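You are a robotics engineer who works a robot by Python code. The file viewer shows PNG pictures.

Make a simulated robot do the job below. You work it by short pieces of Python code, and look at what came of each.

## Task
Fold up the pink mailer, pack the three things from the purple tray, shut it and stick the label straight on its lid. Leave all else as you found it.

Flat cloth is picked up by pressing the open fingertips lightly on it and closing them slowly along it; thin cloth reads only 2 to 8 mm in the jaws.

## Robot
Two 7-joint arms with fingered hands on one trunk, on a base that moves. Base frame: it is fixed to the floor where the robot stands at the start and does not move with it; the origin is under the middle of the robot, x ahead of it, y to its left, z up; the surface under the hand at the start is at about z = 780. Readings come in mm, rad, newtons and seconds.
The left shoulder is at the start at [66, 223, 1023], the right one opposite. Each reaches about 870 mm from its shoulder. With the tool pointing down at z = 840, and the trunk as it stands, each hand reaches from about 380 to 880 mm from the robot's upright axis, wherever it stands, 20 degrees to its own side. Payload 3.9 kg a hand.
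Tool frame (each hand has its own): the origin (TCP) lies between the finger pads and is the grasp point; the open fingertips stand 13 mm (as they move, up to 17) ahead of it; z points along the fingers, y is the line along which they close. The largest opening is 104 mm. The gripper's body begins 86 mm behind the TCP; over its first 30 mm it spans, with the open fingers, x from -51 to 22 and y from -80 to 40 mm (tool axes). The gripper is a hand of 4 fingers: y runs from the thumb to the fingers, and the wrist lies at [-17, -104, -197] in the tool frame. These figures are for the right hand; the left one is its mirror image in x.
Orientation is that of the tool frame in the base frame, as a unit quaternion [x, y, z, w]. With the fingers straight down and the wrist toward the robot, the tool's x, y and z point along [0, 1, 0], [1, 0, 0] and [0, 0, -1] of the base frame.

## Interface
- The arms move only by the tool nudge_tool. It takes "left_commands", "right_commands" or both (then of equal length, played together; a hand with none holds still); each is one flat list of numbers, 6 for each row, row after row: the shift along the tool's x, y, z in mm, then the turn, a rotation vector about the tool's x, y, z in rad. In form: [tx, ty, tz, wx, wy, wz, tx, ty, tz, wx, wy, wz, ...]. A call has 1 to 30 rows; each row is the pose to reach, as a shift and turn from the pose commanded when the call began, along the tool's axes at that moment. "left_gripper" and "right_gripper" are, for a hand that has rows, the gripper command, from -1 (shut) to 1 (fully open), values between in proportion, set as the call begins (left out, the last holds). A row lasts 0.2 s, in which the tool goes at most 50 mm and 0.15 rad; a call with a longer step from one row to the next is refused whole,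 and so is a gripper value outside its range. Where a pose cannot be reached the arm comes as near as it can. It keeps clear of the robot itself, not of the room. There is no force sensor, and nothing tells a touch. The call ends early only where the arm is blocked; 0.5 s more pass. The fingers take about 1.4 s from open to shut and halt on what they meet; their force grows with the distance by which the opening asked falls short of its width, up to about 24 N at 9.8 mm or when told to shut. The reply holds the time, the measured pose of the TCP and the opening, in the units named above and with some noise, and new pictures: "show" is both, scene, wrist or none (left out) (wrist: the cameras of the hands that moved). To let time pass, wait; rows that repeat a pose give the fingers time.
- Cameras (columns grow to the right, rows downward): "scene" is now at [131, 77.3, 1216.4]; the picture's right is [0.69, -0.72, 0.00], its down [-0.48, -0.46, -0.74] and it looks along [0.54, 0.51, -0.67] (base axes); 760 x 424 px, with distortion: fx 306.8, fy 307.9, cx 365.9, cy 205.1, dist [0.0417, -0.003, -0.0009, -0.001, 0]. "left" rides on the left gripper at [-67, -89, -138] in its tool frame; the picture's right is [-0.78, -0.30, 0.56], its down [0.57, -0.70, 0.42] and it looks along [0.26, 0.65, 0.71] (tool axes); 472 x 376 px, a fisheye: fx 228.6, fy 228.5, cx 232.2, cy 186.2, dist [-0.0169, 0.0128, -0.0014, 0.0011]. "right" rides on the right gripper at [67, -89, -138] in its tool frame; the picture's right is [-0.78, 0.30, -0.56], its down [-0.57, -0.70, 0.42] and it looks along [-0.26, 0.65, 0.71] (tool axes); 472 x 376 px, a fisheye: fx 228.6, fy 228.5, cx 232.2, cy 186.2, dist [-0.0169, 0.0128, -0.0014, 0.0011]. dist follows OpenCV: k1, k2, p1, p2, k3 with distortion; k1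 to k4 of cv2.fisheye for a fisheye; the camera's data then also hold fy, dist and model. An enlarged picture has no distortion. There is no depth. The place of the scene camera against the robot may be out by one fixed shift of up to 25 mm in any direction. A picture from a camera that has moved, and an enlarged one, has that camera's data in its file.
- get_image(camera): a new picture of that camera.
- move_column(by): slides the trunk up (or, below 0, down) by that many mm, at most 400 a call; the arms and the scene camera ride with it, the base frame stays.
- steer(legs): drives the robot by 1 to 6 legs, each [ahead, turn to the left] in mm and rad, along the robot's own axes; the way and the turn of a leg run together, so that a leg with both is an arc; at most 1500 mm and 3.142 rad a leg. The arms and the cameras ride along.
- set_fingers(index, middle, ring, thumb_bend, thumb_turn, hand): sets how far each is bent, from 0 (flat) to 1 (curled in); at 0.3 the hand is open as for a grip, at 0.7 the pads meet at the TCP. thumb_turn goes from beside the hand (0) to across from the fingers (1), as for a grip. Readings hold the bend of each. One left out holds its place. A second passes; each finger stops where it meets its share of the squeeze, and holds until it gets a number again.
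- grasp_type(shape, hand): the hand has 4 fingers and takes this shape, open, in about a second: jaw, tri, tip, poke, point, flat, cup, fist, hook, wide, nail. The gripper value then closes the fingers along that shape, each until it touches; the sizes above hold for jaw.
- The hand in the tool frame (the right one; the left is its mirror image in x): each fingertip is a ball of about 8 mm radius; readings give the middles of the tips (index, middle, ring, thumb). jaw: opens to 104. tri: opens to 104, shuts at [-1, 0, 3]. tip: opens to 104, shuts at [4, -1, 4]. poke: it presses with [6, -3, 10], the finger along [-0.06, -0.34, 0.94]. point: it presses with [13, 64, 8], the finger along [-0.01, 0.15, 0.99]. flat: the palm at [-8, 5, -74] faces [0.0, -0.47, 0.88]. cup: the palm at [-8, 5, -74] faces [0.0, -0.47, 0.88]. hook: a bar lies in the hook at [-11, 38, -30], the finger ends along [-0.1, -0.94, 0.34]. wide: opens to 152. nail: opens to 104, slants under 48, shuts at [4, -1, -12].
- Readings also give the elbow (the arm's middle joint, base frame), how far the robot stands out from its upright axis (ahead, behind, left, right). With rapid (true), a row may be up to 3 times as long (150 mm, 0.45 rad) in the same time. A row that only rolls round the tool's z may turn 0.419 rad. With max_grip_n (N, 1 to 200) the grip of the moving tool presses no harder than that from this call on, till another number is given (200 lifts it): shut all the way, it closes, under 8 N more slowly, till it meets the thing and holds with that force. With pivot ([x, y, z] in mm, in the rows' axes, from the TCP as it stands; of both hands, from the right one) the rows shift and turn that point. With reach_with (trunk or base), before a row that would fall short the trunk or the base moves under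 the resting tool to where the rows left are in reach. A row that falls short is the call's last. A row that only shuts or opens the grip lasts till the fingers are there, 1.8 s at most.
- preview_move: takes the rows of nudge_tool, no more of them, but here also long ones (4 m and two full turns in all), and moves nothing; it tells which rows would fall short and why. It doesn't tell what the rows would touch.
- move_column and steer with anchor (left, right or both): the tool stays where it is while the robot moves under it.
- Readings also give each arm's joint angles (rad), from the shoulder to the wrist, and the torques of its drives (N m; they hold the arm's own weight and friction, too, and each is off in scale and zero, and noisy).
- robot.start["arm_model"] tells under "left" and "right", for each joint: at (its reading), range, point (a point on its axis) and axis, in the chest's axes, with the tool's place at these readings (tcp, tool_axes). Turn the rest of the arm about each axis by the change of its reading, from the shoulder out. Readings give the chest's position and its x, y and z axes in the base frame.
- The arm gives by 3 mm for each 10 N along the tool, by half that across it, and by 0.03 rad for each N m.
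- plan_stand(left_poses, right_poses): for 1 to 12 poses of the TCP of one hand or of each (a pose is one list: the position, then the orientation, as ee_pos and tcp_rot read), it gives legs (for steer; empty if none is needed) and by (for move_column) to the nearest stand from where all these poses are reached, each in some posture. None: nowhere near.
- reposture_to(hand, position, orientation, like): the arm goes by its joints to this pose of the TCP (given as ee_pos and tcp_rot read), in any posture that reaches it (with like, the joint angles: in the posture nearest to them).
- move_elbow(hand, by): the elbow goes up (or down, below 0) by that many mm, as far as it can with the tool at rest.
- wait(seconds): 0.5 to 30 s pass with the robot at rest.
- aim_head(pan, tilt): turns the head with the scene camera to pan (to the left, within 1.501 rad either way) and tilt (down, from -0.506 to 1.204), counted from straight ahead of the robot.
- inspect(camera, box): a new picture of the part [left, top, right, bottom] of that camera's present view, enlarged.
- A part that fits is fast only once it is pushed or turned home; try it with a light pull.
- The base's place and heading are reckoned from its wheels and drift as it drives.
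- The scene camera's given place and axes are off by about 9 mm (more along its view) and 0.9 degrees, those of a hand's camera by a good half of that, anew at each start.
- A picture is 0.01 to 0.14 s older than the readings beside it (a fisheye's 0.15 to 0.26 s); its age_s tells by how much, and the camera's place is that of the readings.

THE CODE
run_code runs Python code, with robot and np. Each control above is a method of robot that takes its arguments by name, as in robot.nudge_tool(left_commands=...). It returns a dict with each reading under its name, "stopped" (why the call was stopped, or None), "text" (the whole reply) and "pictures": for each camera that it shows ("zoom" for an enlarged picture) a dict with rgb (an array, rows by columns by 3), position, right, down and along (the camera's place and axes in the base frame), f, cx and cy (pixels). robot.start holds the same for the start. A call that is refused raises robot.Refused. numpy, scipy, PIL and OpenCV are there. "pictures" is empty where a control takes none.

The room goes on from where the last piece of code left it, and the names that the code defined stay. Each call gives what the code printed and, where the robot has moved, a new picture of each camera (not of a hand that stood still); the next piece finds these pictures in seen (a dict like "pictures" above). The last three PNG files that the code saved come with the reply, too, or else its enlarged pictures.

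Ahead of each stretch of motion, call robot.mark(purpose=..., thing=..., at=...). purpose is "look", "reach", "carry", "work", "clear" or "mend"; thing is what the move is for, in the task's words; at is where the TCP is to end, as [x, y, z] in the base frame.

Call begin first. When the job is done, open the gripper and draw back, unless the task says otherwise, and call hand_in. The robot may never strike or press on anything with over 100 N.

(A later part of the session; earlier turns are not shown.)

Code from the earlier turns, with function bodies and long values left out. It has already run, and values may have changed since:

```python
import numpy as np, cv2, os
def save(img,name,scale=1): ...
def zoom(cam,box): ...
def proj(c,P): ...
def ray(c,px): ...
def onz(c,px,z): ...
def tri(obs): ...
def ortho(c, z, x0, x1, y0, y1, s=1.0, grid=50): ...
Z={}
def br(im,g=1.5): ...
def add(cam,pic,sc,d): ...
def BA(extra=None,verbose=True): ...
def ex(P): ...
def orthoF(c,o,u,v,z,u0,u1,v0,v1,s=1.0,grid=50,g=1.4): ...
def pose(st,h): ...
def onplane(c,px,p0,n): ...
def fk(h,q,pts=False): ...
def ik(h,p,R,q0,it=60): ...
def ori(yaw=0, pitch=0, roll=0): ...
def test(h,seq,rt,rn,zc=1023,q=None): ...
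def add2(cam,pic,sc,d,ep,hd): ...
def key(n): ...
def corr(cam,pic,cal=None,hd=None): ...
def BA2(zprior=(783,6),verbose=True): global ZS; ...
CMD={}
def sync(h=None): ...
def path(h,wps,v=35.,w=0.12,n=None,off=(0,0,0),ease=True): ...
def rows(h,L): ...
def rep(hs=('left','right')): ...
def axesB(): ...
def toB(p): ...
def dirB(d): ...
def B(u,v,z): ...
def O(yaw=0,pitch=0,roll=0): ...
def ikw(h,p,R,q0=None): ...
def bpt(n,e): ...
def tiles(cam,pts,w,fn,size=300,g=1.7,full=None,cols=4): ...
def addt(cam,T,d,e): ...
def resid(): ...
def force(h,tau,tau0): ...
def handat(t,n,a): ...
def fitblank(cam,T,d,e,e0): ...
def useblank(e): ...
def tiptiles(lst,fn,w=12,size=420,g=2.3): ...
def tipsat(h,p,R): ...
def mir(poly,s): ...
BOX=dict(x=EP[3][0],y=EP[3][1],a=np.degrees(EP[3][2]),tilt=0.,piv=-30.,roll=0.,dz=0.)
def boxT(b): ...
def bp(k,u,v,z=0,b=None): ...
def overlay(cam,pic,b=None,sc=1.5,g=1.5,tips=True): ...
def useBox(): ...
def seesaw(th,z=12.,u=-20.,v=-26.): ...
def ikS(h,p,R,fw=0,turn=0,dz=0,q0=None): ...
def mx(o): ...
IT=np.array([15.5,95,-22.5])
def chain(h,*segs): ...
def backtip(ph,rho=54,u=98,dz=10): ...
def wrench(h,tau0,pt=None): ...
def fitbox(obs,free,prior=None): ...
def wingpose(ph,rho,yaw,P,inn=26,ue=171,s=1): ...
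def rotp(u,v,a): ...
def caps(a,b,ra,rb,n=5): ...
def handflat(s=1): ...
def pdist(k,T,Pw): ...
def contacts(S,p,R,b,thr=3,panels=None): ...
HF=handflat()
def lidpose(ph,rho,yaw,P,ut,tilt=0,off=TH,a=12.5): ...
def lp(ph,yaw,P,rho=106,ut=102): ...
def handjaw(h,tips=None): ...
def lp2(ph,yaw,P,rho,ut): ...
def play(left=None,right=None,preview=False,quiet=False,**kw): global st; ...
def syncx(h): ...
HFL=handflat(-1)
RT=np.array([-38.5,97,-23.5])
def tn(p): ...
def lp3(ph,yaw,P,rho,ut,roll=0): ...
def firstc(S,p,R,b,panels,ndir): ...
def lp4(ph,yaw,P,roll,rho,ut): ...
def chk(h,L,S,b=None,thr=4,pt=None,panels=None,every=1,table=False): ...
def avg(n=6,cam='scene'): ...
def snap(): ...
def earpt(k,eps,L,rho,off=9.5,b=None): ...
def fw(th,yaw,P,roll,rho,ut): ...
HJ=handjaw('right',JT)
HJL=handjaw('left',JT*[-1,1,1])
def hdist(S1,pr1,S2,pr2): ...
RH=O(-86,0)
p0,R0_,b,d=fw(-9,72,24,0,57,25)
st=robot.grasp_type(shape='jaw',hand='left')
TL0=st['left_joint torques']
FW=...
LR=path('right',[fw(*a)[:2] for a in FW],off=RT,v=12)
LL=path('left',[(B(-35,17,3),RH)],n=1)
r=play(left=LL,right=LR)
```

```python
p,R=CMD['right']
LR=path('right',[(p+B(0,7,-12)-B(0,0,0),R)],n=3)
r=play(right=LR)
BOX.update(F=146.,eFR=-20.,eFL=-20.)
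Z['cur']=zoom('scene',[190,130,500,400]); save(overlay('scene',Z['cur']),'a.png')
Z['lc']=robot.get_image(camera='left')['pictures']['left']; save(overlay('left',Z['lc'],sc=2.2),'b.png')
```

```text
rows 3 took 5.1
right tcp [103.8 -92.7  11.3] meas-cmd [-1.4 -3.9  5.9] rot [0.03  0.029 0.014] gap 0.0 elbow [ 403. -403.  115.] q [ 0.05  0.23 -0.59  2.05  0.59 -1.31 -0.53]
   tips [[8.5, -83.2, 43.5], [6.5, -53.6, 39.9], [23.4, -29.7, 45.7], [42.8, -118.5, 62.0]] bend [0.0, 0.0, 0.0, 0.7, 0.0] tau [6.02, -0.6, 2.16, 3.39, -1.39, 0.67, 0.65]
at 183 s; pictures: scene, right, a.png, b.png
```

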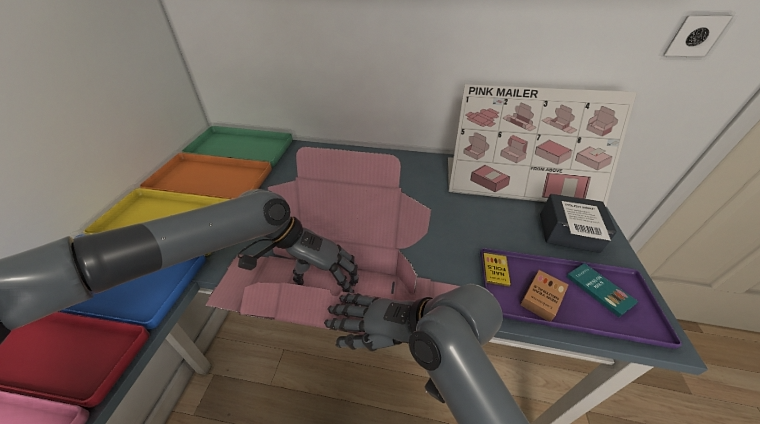

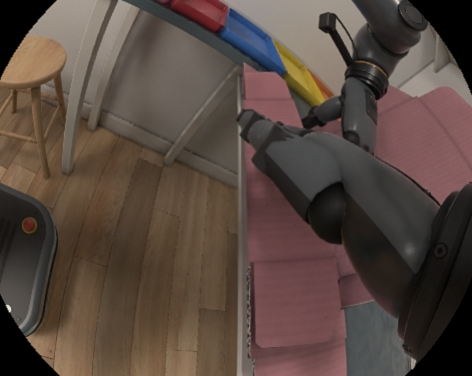

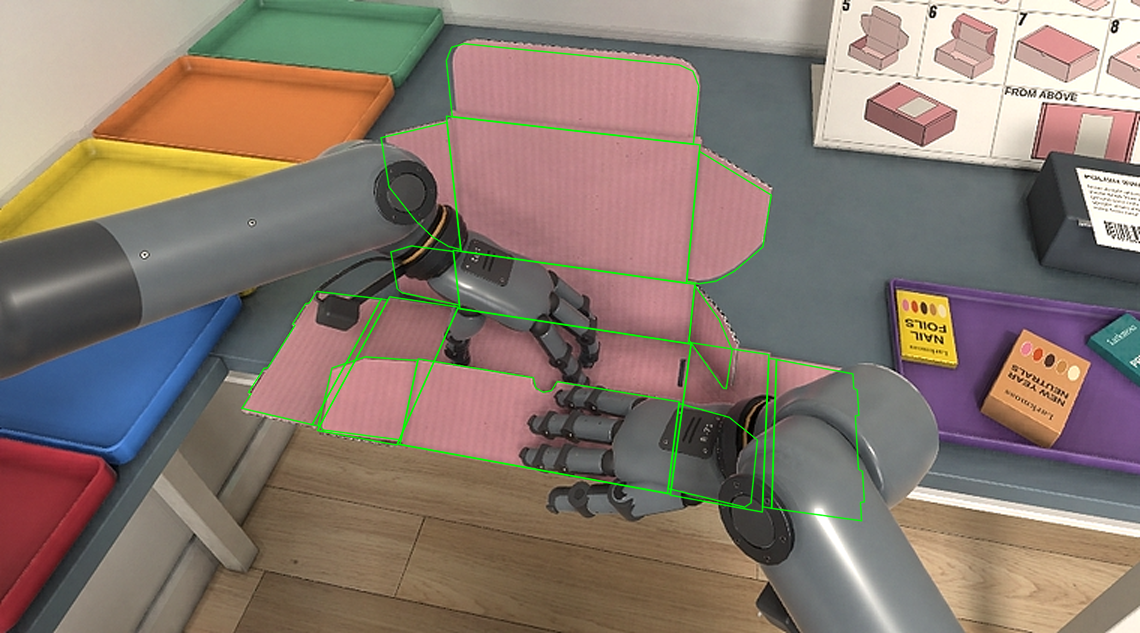

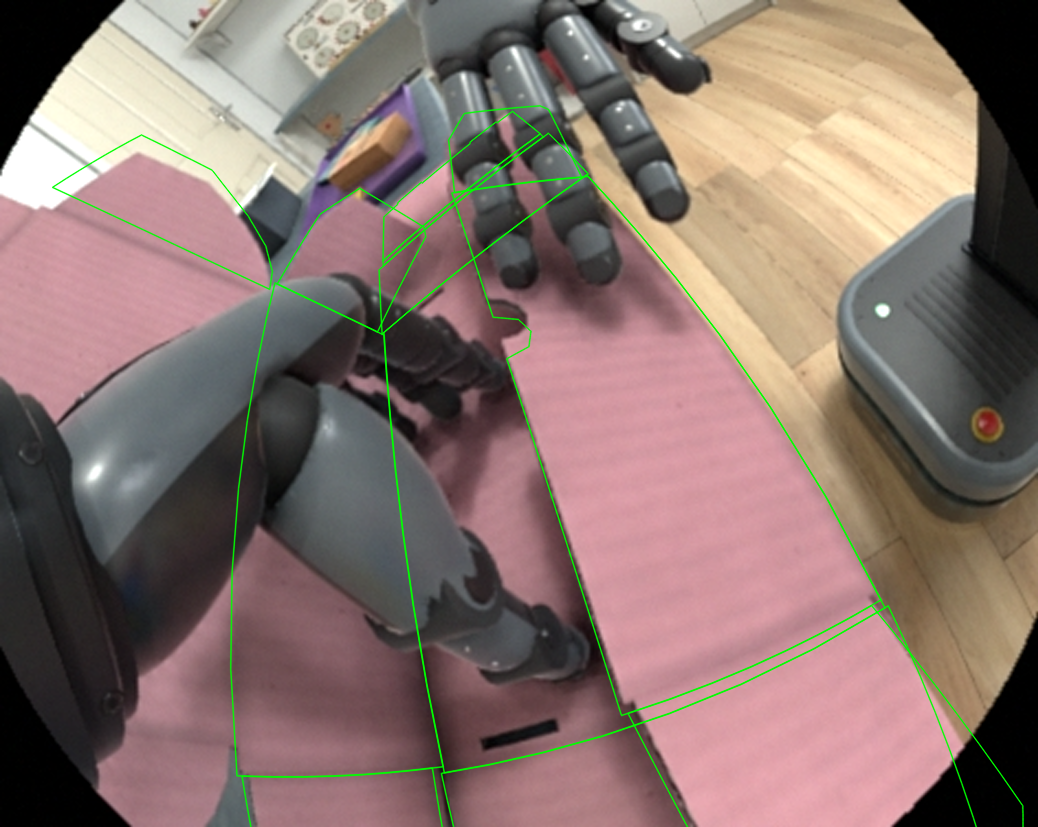

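```python
Z['lz']=zoom('left',[170,110,472,376]); save(br(Z['lz']['rgb'],1.3),'b.png',2)
Z['cur']=zoom('scene',[200,230,400,350]); save(br(Z['cur']['rgb']),'a.png',1.5)
```

```text
at 187 s; pictures: b.png, a.png
```

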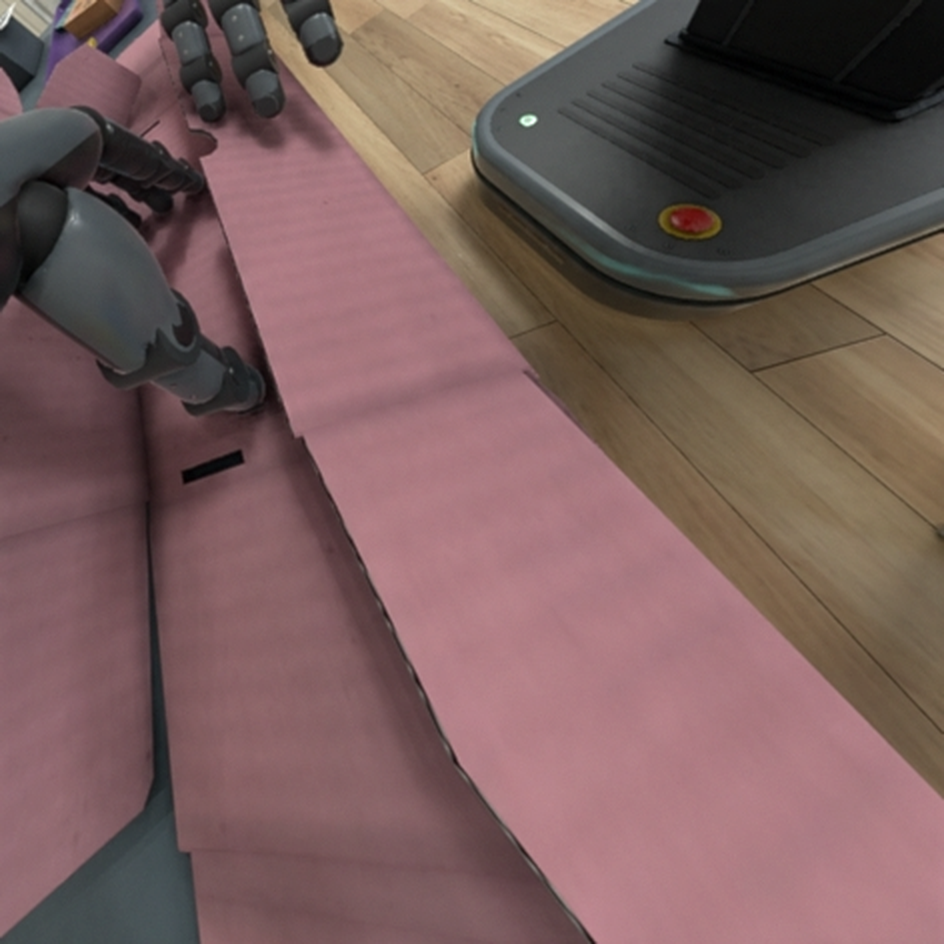

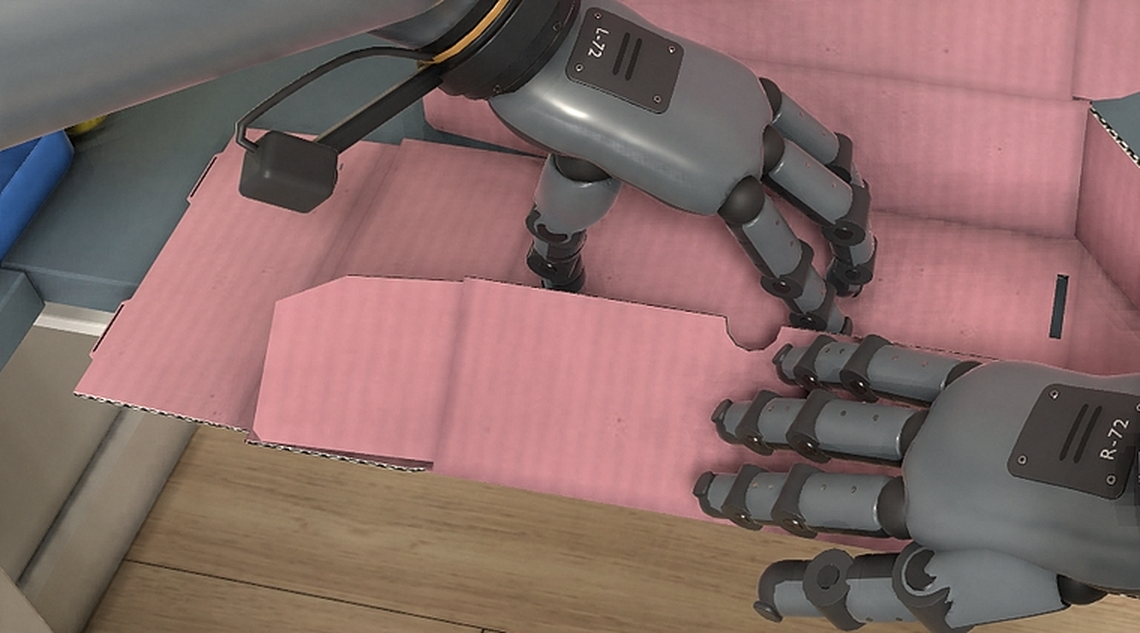

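```python
fitbox([('scene',Z['cur'],1.5,{('F',-115.6,-146.4,-3):(466,277),('F',-10.5,-146.4,-3):(727,317),('eFL',-184.6,-128.4,-3):(276,301),('eFL',-159.9,-141.4,-3):(347,275),('iL',-268.9,-67.8):(75,393),('floor',111.6,39.2):(1059,306),('oL',-191.8,75.8):(403,140),('oL',-191.8,-75.3):(245,440)}),
('left',Z['lz'],2,{('F',-115.6,-146.4,-3):(293,435),('F',-10.5,-146.4,-3):(200,158),('eFL',-159.9,-141.4,-3):(455,765),('floor',-111.6,39.2):(213,467),('oL',-191.8,75.8):(178,850)})],['x','y','a','F','eFL'])
```

```text
{'x': 232.2, 'y': 428.6, 'a': 14.7, 'F': 142.8, 'eFL': -10.9} origin in frame [1.  1.1] rms 0.86
at 187 s; pictures: none, as the robot has not moved
```

```python
p,R=CMD['right']
LR=path('right',[(p+B(0,5,-9)-B(0,0,0),R)],n=2)
r=play(right=LR)
Z['cur']=zoom('scene',[200,230,400,350]); BOX.update(F=148.,eFL=-24.,eFR=-24.); save(overlay('scene',Z['cur']),'a.png')
Z['lz']=zoom('left',[170,110,472,376]); save(overlay('left',Z['lz'],sc=2),'b.png')
```

```text
rows 2 took 8.2
right tcp [102.7 -90.2   5.2] meas-cmd [-2.5 -6.5  8.8] rot [0.049 0.046 0.017] gap 0.0 elbow [ 400. -402.  114.] q [ 0.05  0.24 -0.58  2.03  0.61 -1.26 -0.56]
   tips [[7.9, -81.7, 39.2], [5.7, -52.1, 36.3], [22.7, -28.2, 42.2], [42.7, -117.3, 56.4]] bend [0.0, 0.0, 0.0, 0.7, 0.0] tau [5.35, 0.05, 2.37, 0.85, -1.91, 0.41, 0.89]
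at 192 s; pictures: scene, right, a.png, b.png
```

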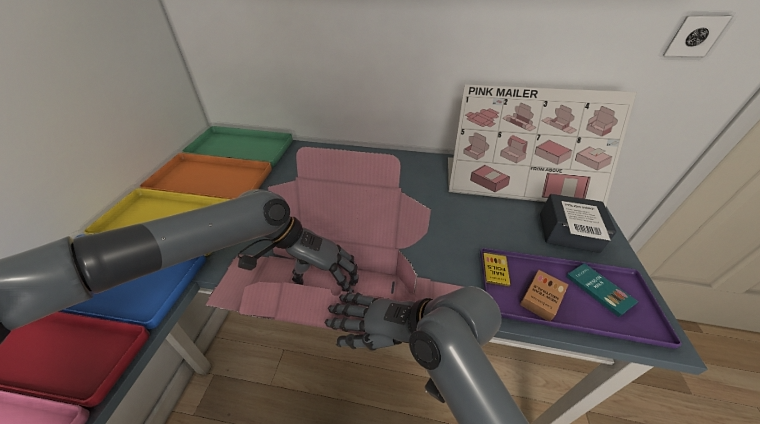

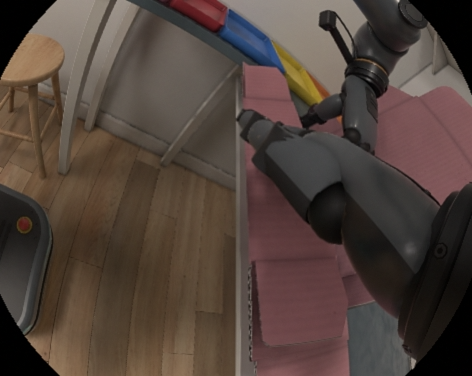

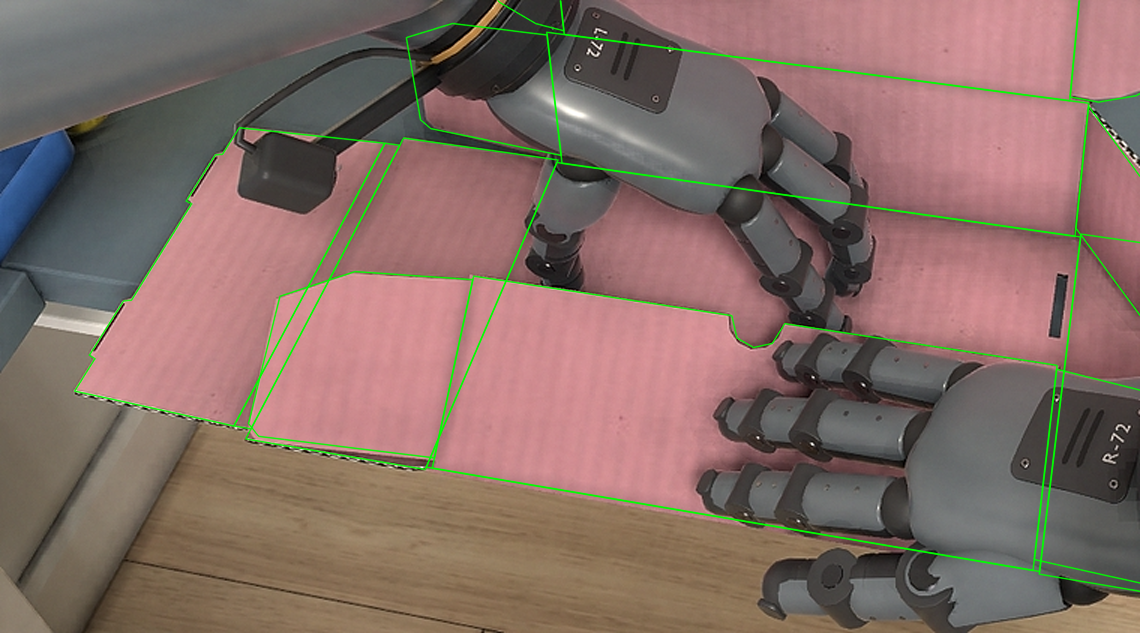

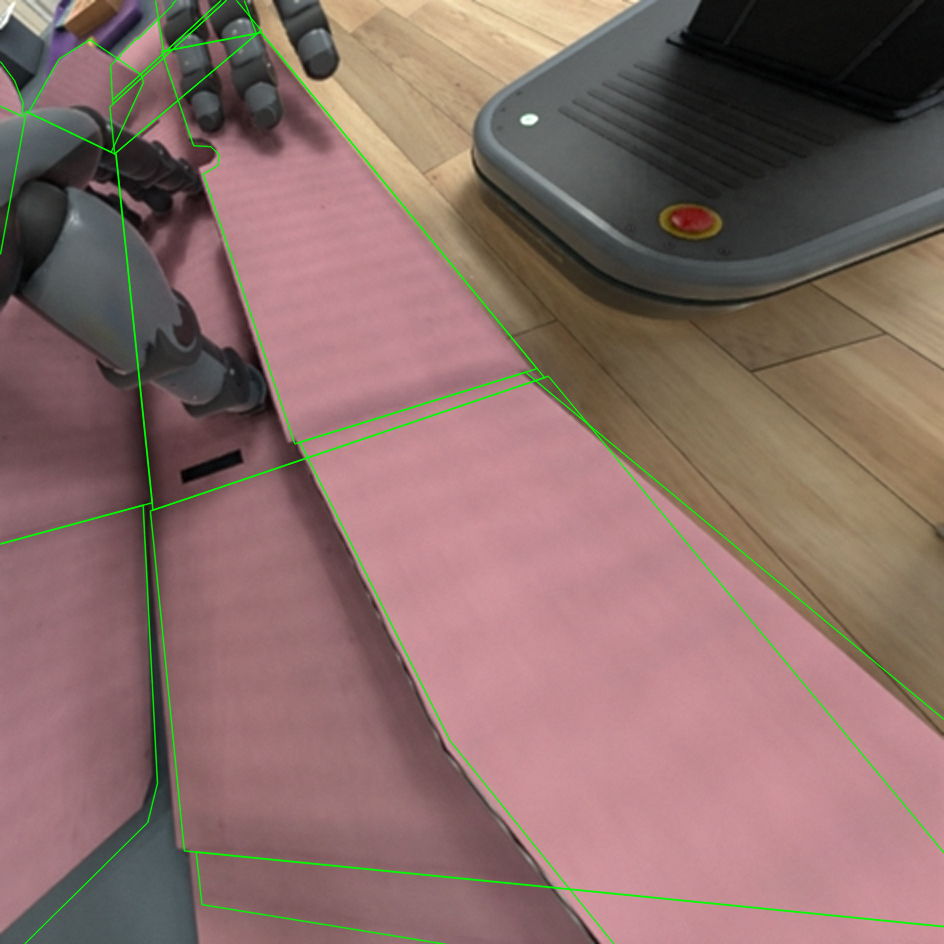

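```python
FWr=[(138,74,4,0,60,25),(115,75,6,0,60,28),(92,73,6,0,59,34),(68,68,5,0,58,50)]
L1=path('right',[fw(*a)[:2] for a in FWr],off=RT,v=20)
robot.mark(purpose='clear',thing='pink mailer: front wall',at=[float(x) for x in np.round(L1[-1][0])])
r=play(right=L1,preview=True); assert 'every row' in r['text']
r=play(right=L1)
BOX.update(F=84.,eFL=-4.,eFR=-4.)
Z['cur']=zoom('scene',[190,130,500,400]); save(overlay('scene',Z['cur']),'a.png')
Z['lz']=zoom('left',[100,0,472,376]); save(overlay('left',Z['lz'],sc=2),'b.png')
```

```text
7 rows; every row is in reach
rows 7 took 5.8
right tcp [ 124.1 -178.1   21.7] meas-cmd [-1.6 -2.   1.2] rot [ 0.001 -0.004  0.001] gap 0.0 elbow [ 425. -493.  122.] q [-0.24  0.3  -0.68  2.33  0.4  -1.29 -0.43]
   tips [[30.2, -158.6, 53.8], [31.1, -129.0, 49.7], [51.2, -106.2, 54.6], [60.9, -196.8, 72.9]] bend [0.0, 0.0, 0.0, 0.7, 0.0] tau [2.66, -2.23, 0.48, 8.05, -0.33, 0.8, 0.19]
at 197 s; pictures: scene, right, a.png, b.png
```

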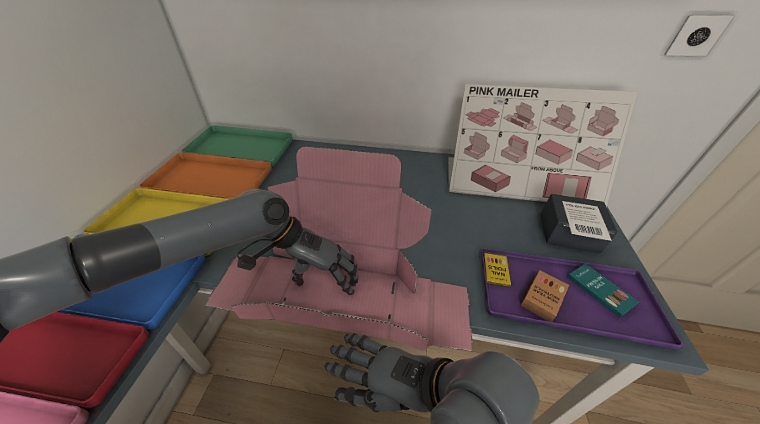

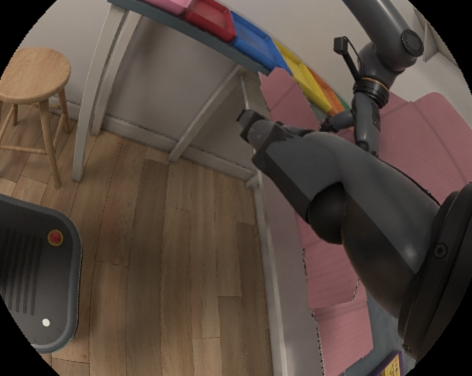

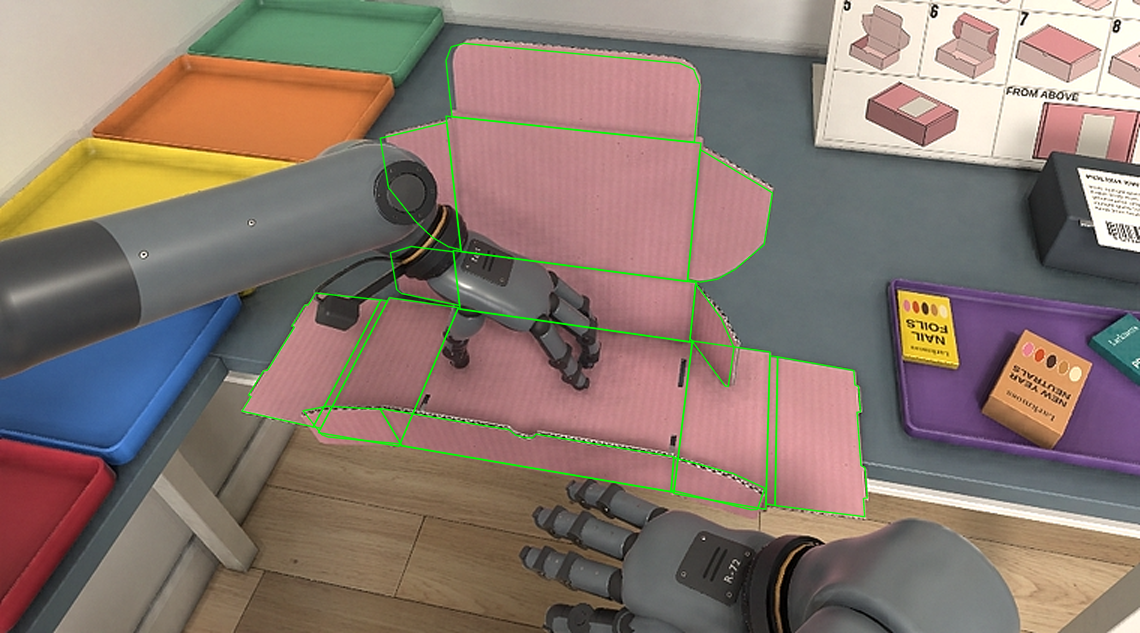

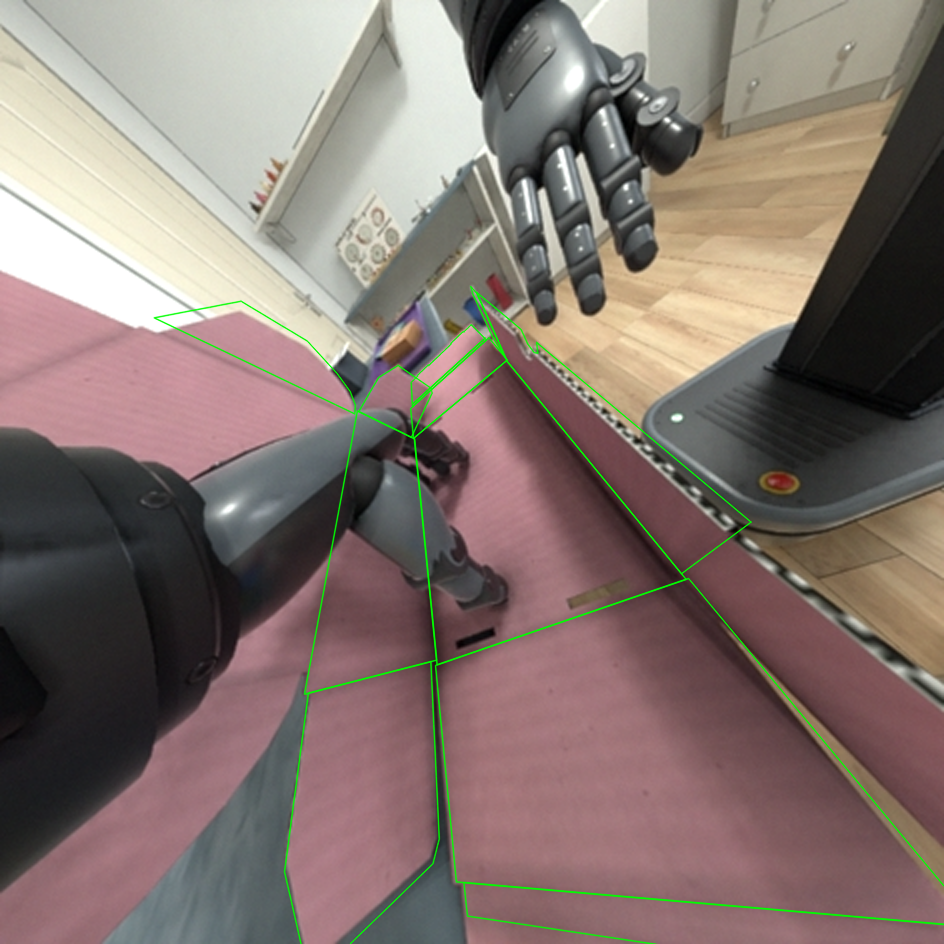

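```python
BOX.update(F=85.5,Bk=79.5); useBox()
EP=[(44,62,26,56,12,-3),(65,61,25,54,12,-4),(90,59,22,48,12,-5),(112,57,19,40,13,-6),(132,55,15,32,14,-7),(151,53,11,25,15,-8)]
def earW(k,EP,S,pt,sgn=1,show=True):
    W=[]
    for eps,L,rho,yaw,P,rl in EP:
        p,b=earpt(k,eps,L,rho,8.5); R=O(yaw,P,rl); W.append((p,R))
        if show:
            h='right' if k[2]=='R' else 'left'; o='left' if h=='right' else 'right'
            q,e,er,el=ikw(h,p-R@pt,R)
            print(eps,np.round(toB(p)),'e%.0f'%e,np.round(q,2),hdist(S,(p-R@pt,R),handjaw(o),pose(st,o)),{k_[0]+'-'+k_[1]:float(v[0]) for k_,v in contacts(S,p-R@pt,R,b,7).items() if k_[1]!='table'})
    return W
W=earW('eBR',EP,HF,IT)
LA=path('right',[(B(90,-140,92),O(64,0)),(B(160,-80,108),O(60,6)),(B(180,0,80),O(57,11,-2)),(B(176,36,46),O(56,12,-3)),W[0]],off=IT,v=36)
chk('right',LA,HF,None,10,IT)
```

```text
44 [167.  44.  35.] e0 [ 0.47  0.82 -0.71  1.94  0.91 -1.24 -0.07] (123, 'index', 'middle') {'index-eBR': -2.2}
65 [150.  29.  37.] e0 [ 0.44  0.8  -0.73  2.01  0.82 -1.26  0.03] (105, 'index', 'middle') {'index-eBR': -1.6}
90 [126.  20.  35.] e0 [ 0.41  0.72 -0.78  2.05  0.65 -1.33  0.2 ] (82, 'index', 'middle') {'index-eBR': -1.6}
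112 [104.  22.  32.] e0 [ 0.43  0.61 -0.84  2.04  0.49 -1.42  0.38] (60, 'index', 'middle') {'index-eBR': -1.6, 'middle-eBR': 1.3}
132 [86. 30. 26.] e0 [ 0.46  0.5  -0.89  1.97  0.38 -1.51  0.53] (42, 'index', 'middle') {'index-eBR': -1.6, 'middle-eBR': -4.7}
151 [74. 42. 20.] e0 [ 0.5   0.41 -0.92  1.88  0.32 -1.57  0.65] (26, 'thumb', 'index') {'index-eBR': -1.6, 'middle-eBR': -8.5, 'middle-floor': 6.8, 'middle-Bk': 5.0, 'ring-eBR': -0.3, 'ring-Bk': 2.7}
0 [  48 -155   66] e0 q4 2.41 el [ 488 -456  145] {}
1 [  68 -149   81] e0 q4 2.47 el [ 519 -436  165] {'ring-F': 9.6}
2 [  91 -140   92] e0 q4 2.51 el [ 541 -422  184] {}
3 [ 118 -124  100] e3 q4 2.51 el [ 565 -409  211] {}
4 [ 147 -101  106] e0 q4 2.49 el [ 587 -392  244] {}
5 [162 -73 108] e0 q4 2.43 el [ 597 -366  272] {}
6 [170 -41 100] e0 q4 2.33 el [ 596 -338  292] {}
7 [178 -11  86] e0 q4 2.23 el [ 591 -314  306] {}
8 [181  13  70] e0 q4 2.13 el [ 583 -296  313] {}
9 [178  32  51] e0 q4 2.04 el [ 572 -281  309] {}
10 [167  44  35] e0 q4 1.97 el [ 560 -269  303] {}
at 197 s; pictures: none, as the robot has not moved
```

```python
MT=np.array([-10.5,106,-20.])
EP=[(44,62,26,58,10,0),(65,61,25,56,10,0),(90,59,22,52,11,0),(112,57,19,46,12,0),(132,55,15,40,13,0),(151,53,11,34,14,0)]
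W=earW('eBR',EP,HF,MT)
LA=path('right',[(B(52,-122,84),O(76,-7)),(B(100,-70,103),O(78,-5)),(B(165,0,90),O(68,3)),(B(176,38,50),O(60,9)),W[0]],off=MT,v=34)
chk('right',LA,HF,None,10,MT)
```

```text
44 [167.  44.  35.] e0 [ 0.4   0.85 -0.67  2.02  0.96 -1.22 -0.09] (118, 'index', 'middle') {'middle-eBR': -1.5}
65 [150.  29.  37.] e0 [ 0.37  0.83 -0.7   2.08  0.88 -1.24  0.01] (103, 'index', 'middle') {'middle-eBR': -1.5}
90 [126.  20.  35.] e0 [ 0.39  0.77 -0.77  2.11  0.76 -1.29  0.17] (80, 'index', 'index') {'middle-eBR': -1.5}
112 [104.  22.  32.] e0 [ 0.43  0.69 -0.84  2.09  0.65 -1.34  0.34] (55, 'index', 'index') {'middle-eBR': -1.5}
132 [86. 30. 26.] e0 [ 0.47  0.61 -0.89  2.04  0.56 -1.39  0.48] (33, 'index', 'index') {'middle-eBR': -1.5}
151 [74. 42. 20.] e0 [ 0.51  0.53 -0.93  1.96  0.51 -1.43  0.61] (18, 'index', 'middle') {'middle-eBR': -1.5, 'ring-eBR': 4.9}
0 [  41 -127   70] e0 q4 2.38 el [ 496 -440  150] {}
1 [  54 -121   85] e0 q4 2.39 el [ 532 -407  179] {}
2 [  71 -104   96] e0 q4 2.38 el [ 552 -385  203] {}
3 [ 93 -78 102] e0 q4 2.32 el [ 568 -363  229] {}
4 [117 -53 102] e0 q4 2.28 el [ 579 -352  251] {}
5 [145 -29  98] e0 q4 2.24 el [ 588 -345  271] {}
6 [163  -4  91] e0 q4 2.20 el [ 591 -333  286] {}
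7 [171  20  76] e0 q4 2.14 el [ 586 -315  293] {}
8 [176  37  54] e0 q4 2.08 el [ 579 -301  296] {}
9 [167  44  35] e0 q4 2.04 el [ 569 -289  292] {'index-eBR': 1.4}
at 197 s; pictures: none, as the robot has not moved
```

```python
EP[-1]=(152,53,11,34,14,0); W=earW('eBR',EP,HF,MT,show=False)
LR=chain('right',([(B(52,-122,84),O(76,-7)),(B(100,-70,103),O(78,-5)),(B(165,0,90),O(68,3)),(B(176,38,50),O(60,9)),W[0]],dict(off=MT,v=34)),(W[1:],dict(off=MT,v=15)))
r=play(right=LR,preview=True); assert 'every row' in r['text']
robot.mark(purpose='work',thing='pink mailer: back right ear',at=[float(x) for x in np.round(LR[-1][0])])
r=play(right=LR)
BOX.update(eBR=150.)
Z['cur']=zoom('scene',[260,130,480,340]); save(overlay('scene',Z['cur']),'a.png')
Z['lz']=zoom('left',[60,0,300,200]); save(overlay('left',Z['lz'],sc=2),'b.png')
```

```text
19 rows; every row is in reach
rows 19 took 8.7
right tcp [123.3 -53.9  25.7] meas-cmd [-1.7 -1.9 -0.4] rot [-0.001 -0.002 -0.004] gap 0.0 elbow [ 380. -342.  132.] q [ 0.28  0.21 -0.7   1.9   0.25 -1.57  0.3 ]
   tips [[53.8, 19.6, 25.5], [75.2, 39.8, 16.8], [100.6, 51.3, 26.1], [53.0, -22.2, 57.5]] bend [0.0, 0.01, 0.0, 0.7, 0.0] tau [10.26, -2.76, 2.62, 8.13, -0.91, 0.83, 0.11]
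at 206 s; pictures: scene, right, a.png, b.png
```

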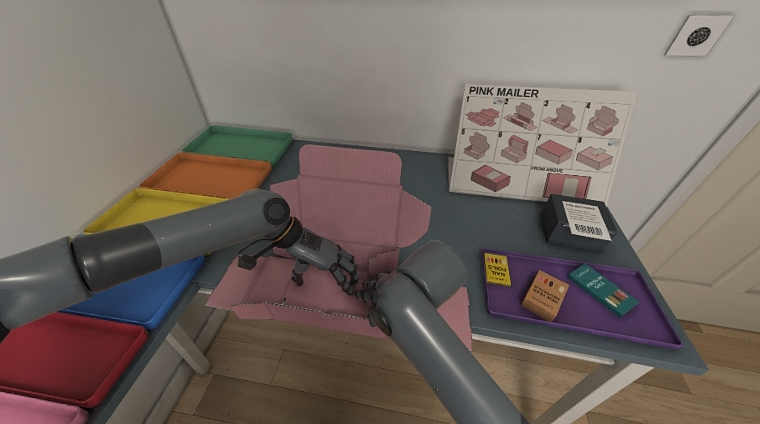

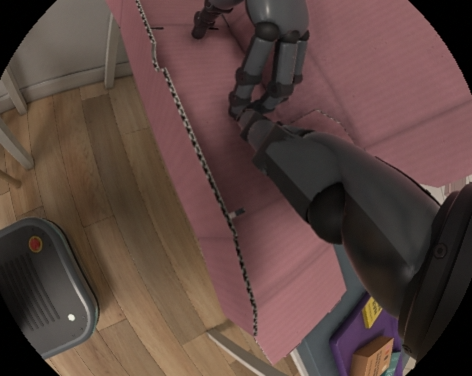

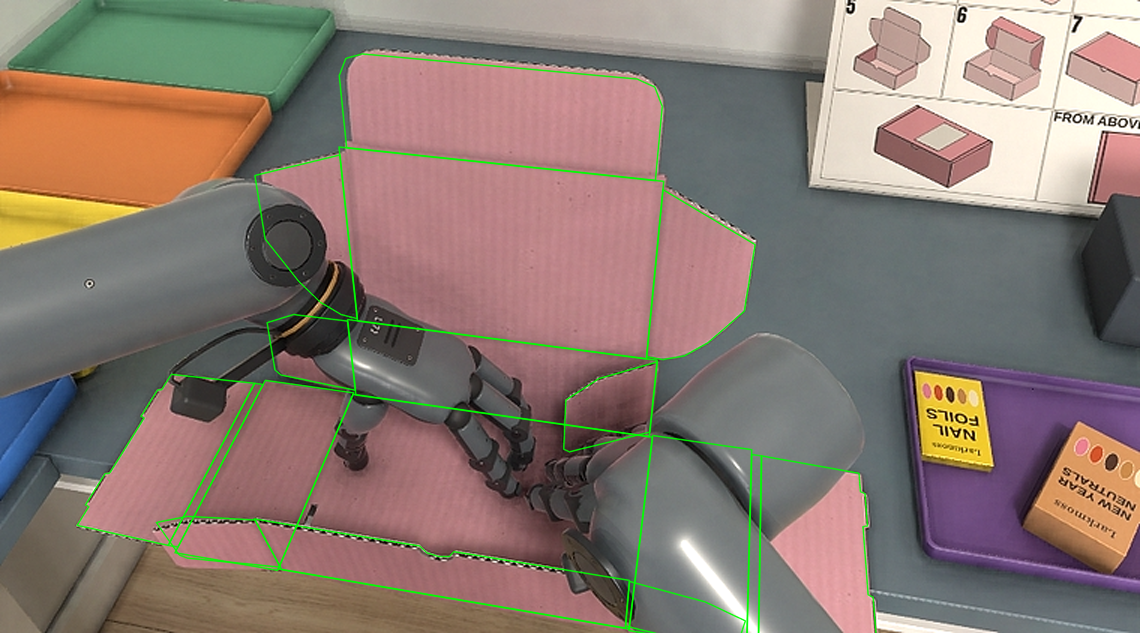

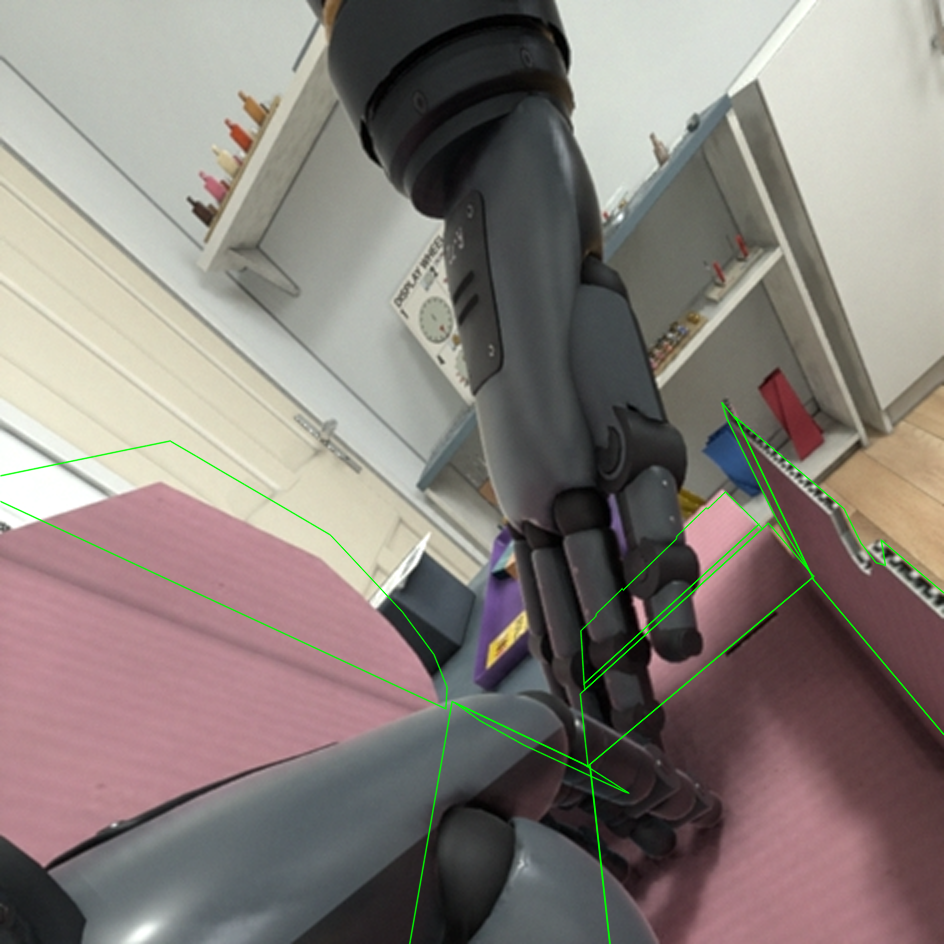

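```python
BOX.update(Bk=78.,eBR=88.)
TJ=np.array([0,-60,1.])
EF=[(-14,58,30,-30,-2,0),(15,59,29,-32,-2,0),(45,60,27,-35,-2,0),(70,61,25,-38,-2,0),(92,61,23,-41,-2,0),(113,58,20,-44,-2,0),(133,55,17,-46,-2,0),(152,52,14,-48,-2,0)]
def earW(k,EP,S,pt,off=8.5,show=True):
    W=[]; q=None
    for eps,L,rho,yaw,P,rl in EP:
        p,b=earpt(k,eps,L,rho,off); R=O(yaw,P,rl); W.append((p,R))
        if show:
            h='right' if k[2]=='R' else 'left'; o='left' if h=='right' else 'right'
            q,e,er,el=ikw(h,p-R@pt,R,q)
            print(eps,np.round(toB(p)),'e%.0f'%e,np.round(q,2),np.round(toB(el)),hdist(S,(p-R@pt,R),handjaw(o),pose(st,o)),{k_[0]+'-'+k_[1]:float(v[0]) for k_,v in contacts(S,p-R@pt,R,b,7).items() if k_[1]!='table'})
    return W
WF=earW('eFR',EF,HJ,TJ,9.5)
q=st['right_joint angles']
for yaw in [30,10,-10,-30,-48,-20,10,40,70,86]:
    q,e,er,el=ikw('right',B(150,-30,70),O(yaw),q); print(yaw,round(e),np.round(q,2),np.round(toB(el)))
```

```text
-14 [ 169. -101.   31.] e0 [ 0.    0.01 -0.68  1.89 -0.63 -1.63  1.12] [ 332. -428.  112.] (138, 'cam', 'index') {'thumb-eFR': -7.4}
15 [175. -72.  32.] e0 [ 0.09  0.02 -0.63  1.83 -0.57 -1.64  1.14] [ 334. -401.  115.] (124, 'cam', 'index') {'thumb-eFR': -7.4}
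45 [166. -42.  33.] e0 [ 0.21  0.01 -0.61  1.71 -0.53 -1.66  1.22] [ 329. -369.  122.] (103, 'cam', 'index') {'thumb-eFR': -6.2}
70 [147. -23.  32.] e0 [ 0.3  -0.01 -0.62  1.6  -0.51 -1.69  1.3 ] [ 319. -345.  131.] (84, 'cam', 'palm') {'thumb-eFR': -4.5}
92 [124. -15.  31.] e0 [ 0.36 -0.05 -0.65  1.51 -0.5  -1.72  1.39] [ 306. -330.  139.] (66, 'cam', 'palm') {'thumb-eFR': -2.8}
113 [103. -18.  27.] e0 [ 0.39 -0.08 -0.67  1.45 -0.51 -1.76  1.47] [ 293. -325.  143.] (52, 'cam', 'palm') {'thumb-eFR': -1.5}
133 [ 86. -28.  24.] e0 [ 0.39 -0.12 -0.7   1.42 -0.53 -1.79  1.53] [ 283. -328.  144.] (42, 'cam', 'palm') {'thumb-eFR': -1.5}
152 [ 75. -41.  20.] e0 [ 0.36 -0.15 -0.72  1.41 -0.56 -1.81  1.57] [ 275. -337.  143.] (38, 'cam', 'palm') {'thumb-eFR': -1.5}
30 0 [ 0.33  0.55 -0.77  2.12  0.31 -1.33  0.56] [ 472. -328.  166.]
10 0 [ 0.39  0.53 -0.89  2.09  0.12 -1.48  0.97] [ 463. -315.  169.]
-10 0 [ 0.31  0.29 -0.84  1.99 -0.16 -1.69  1.12] [ 401. -335.  138.]
-30 0 [ 0.19 -0.08 -0.7   1.8  -0.58 -1.77  1.14] [ 302. -378.  123.]
-48 0 [ 0.22 -0.21 -0.64  1.65 -0.72 -1.88  1.36] [ 265. -373.  134.]
-20 0 [ 0.18  0.   -0.72  1.87 -0.47 -1.7   1.03] [ 325. -378.  120.]
10 0 [ 0.26  0.35 -0.77  2.06 -0.01 -1.51  0.78] [ 421. -350.  137.]
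40 0 [ 0.42  0.69 -0.82  2.13  0.51 -1.2   0.48] [ 503. -307.  197.]
70 0 [ 0.63  0.87 -0.9   2.05  1.08 -1.01 -0.08] [ 530. -268.  258.]
86 0 [ 0.75  0.88 -0.94  1.96  1.38 -1.02 -0.45] [ 526. -246.  281.]
at 206 s; pictures: none, as the robot has not moved
```

```python
Wr=earW('eBR',[(132,55,12,39,13,0),(112,57,12,42,12,0),(92,59,13,42,11,0),(72,60,17,40,10,0)],HF,MT,show=False)
Rs=WF[0][1]; ps=WF[0][0]-Rs@TJ; ps=B(*toB(ps)[:2],98)
LR=chain('right',(Wr,dict(off=MT,v=22)),([(B(200,-45,52),O(22,7)),(ps,Rs)],dict(v=32,w=0.135)))
chk('right',LR,HF,None,8,MT,panels=['F','eFR','wR','lid','Bk'])
r=play(right=LR,preview=True); assert 'every row' in r['text']
robot.mark(purpose='reach',thing='pink mailer: front right ear',at=[float(x) for x in np.round(WF[0][0]-Rs@TJ)])
r=play(right=LR,quiet=True)
st=robot.grasp_type(shape='jaw',hand='right'); rep(['right'])
Z['cur']=zoom('scene',[260,130,480,340]); save(overlay('scene',Z['cur']),'a.png')
Z['rc']=robot.get_image(camera='right')['pictures']['right']; save(overlay('right',Z['rc'],sc=2.2),'b.png')
```

```text
0 [82 33 24] e0 q4 2.03 el [ 484 -276  207] {}
1 [96 24 26] e0 q4 2.10 el [ 521 -263  252] {}
2 [114  20  27] e0 q4 2.15 el [ 541 -270  269] {}
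3 [131  20  29] e0 q4 2.18 el [ 553 -281  274] {}
4 [144  25  31] e0 q4 2.18 el [ 560 -288  276] {}
5 [150  37  39] e0 q4 2.18 el [ 557 -287  274] {}
6 [157  49  48] e0 q4 2.18 el [ 555 -283  274] {}
7 [168  58  58] e0 q4 2.19 el [ 553 -280  275] {}
8 [180  61  67] e0 q4 2.22 el [ 551 -277  275] {}
9 [194  63  77] e0 q4 2.23 el [ 547 -271  277] {}
10 [208  62  87] e0 q4 2.25 el [ 542 -262  280] {}
11 [221  59  96] e0 q4 2.26 el [ 535 -251  287] {}
12 [234  55 104] e0 q4 2.26 el [ 528 -237  299] {}
13 [245  49 111] e0 q4 2.26 el [ 520 -221  316] {}
14 [254  43 117] e0 q4 2.27 el [ 510 -207  335] {}
15 [261  37 122] e0 q4 2.26 el [ 501 -195  352] {}
16 rows; every row is in reach
right tcp [196.7 -50.6  97.9] meas-cmd [-2.5 -1.2 -0.1] rot [ 0.001  0.    -0.004] gap 97.5 elbow [ 365. -370.  122.] q [ 0.2   0.16 -0.75  2.04 -0.44 -1.89  1.19]
   tips [[216.8, 8.1, 99.0], [237.8, -3.3, 97.0], [259.5, -13.1, 100.6], [161.7, -91.1, 91.8]] bend [0.29, 0.29, 0.27, 0.32, 0.92] tau [8.72, -3.14, 1.53, 7.4, -1.23, 0.17, 0.24]
at 215 s; pictures: scene, right, a.png, b.png
```

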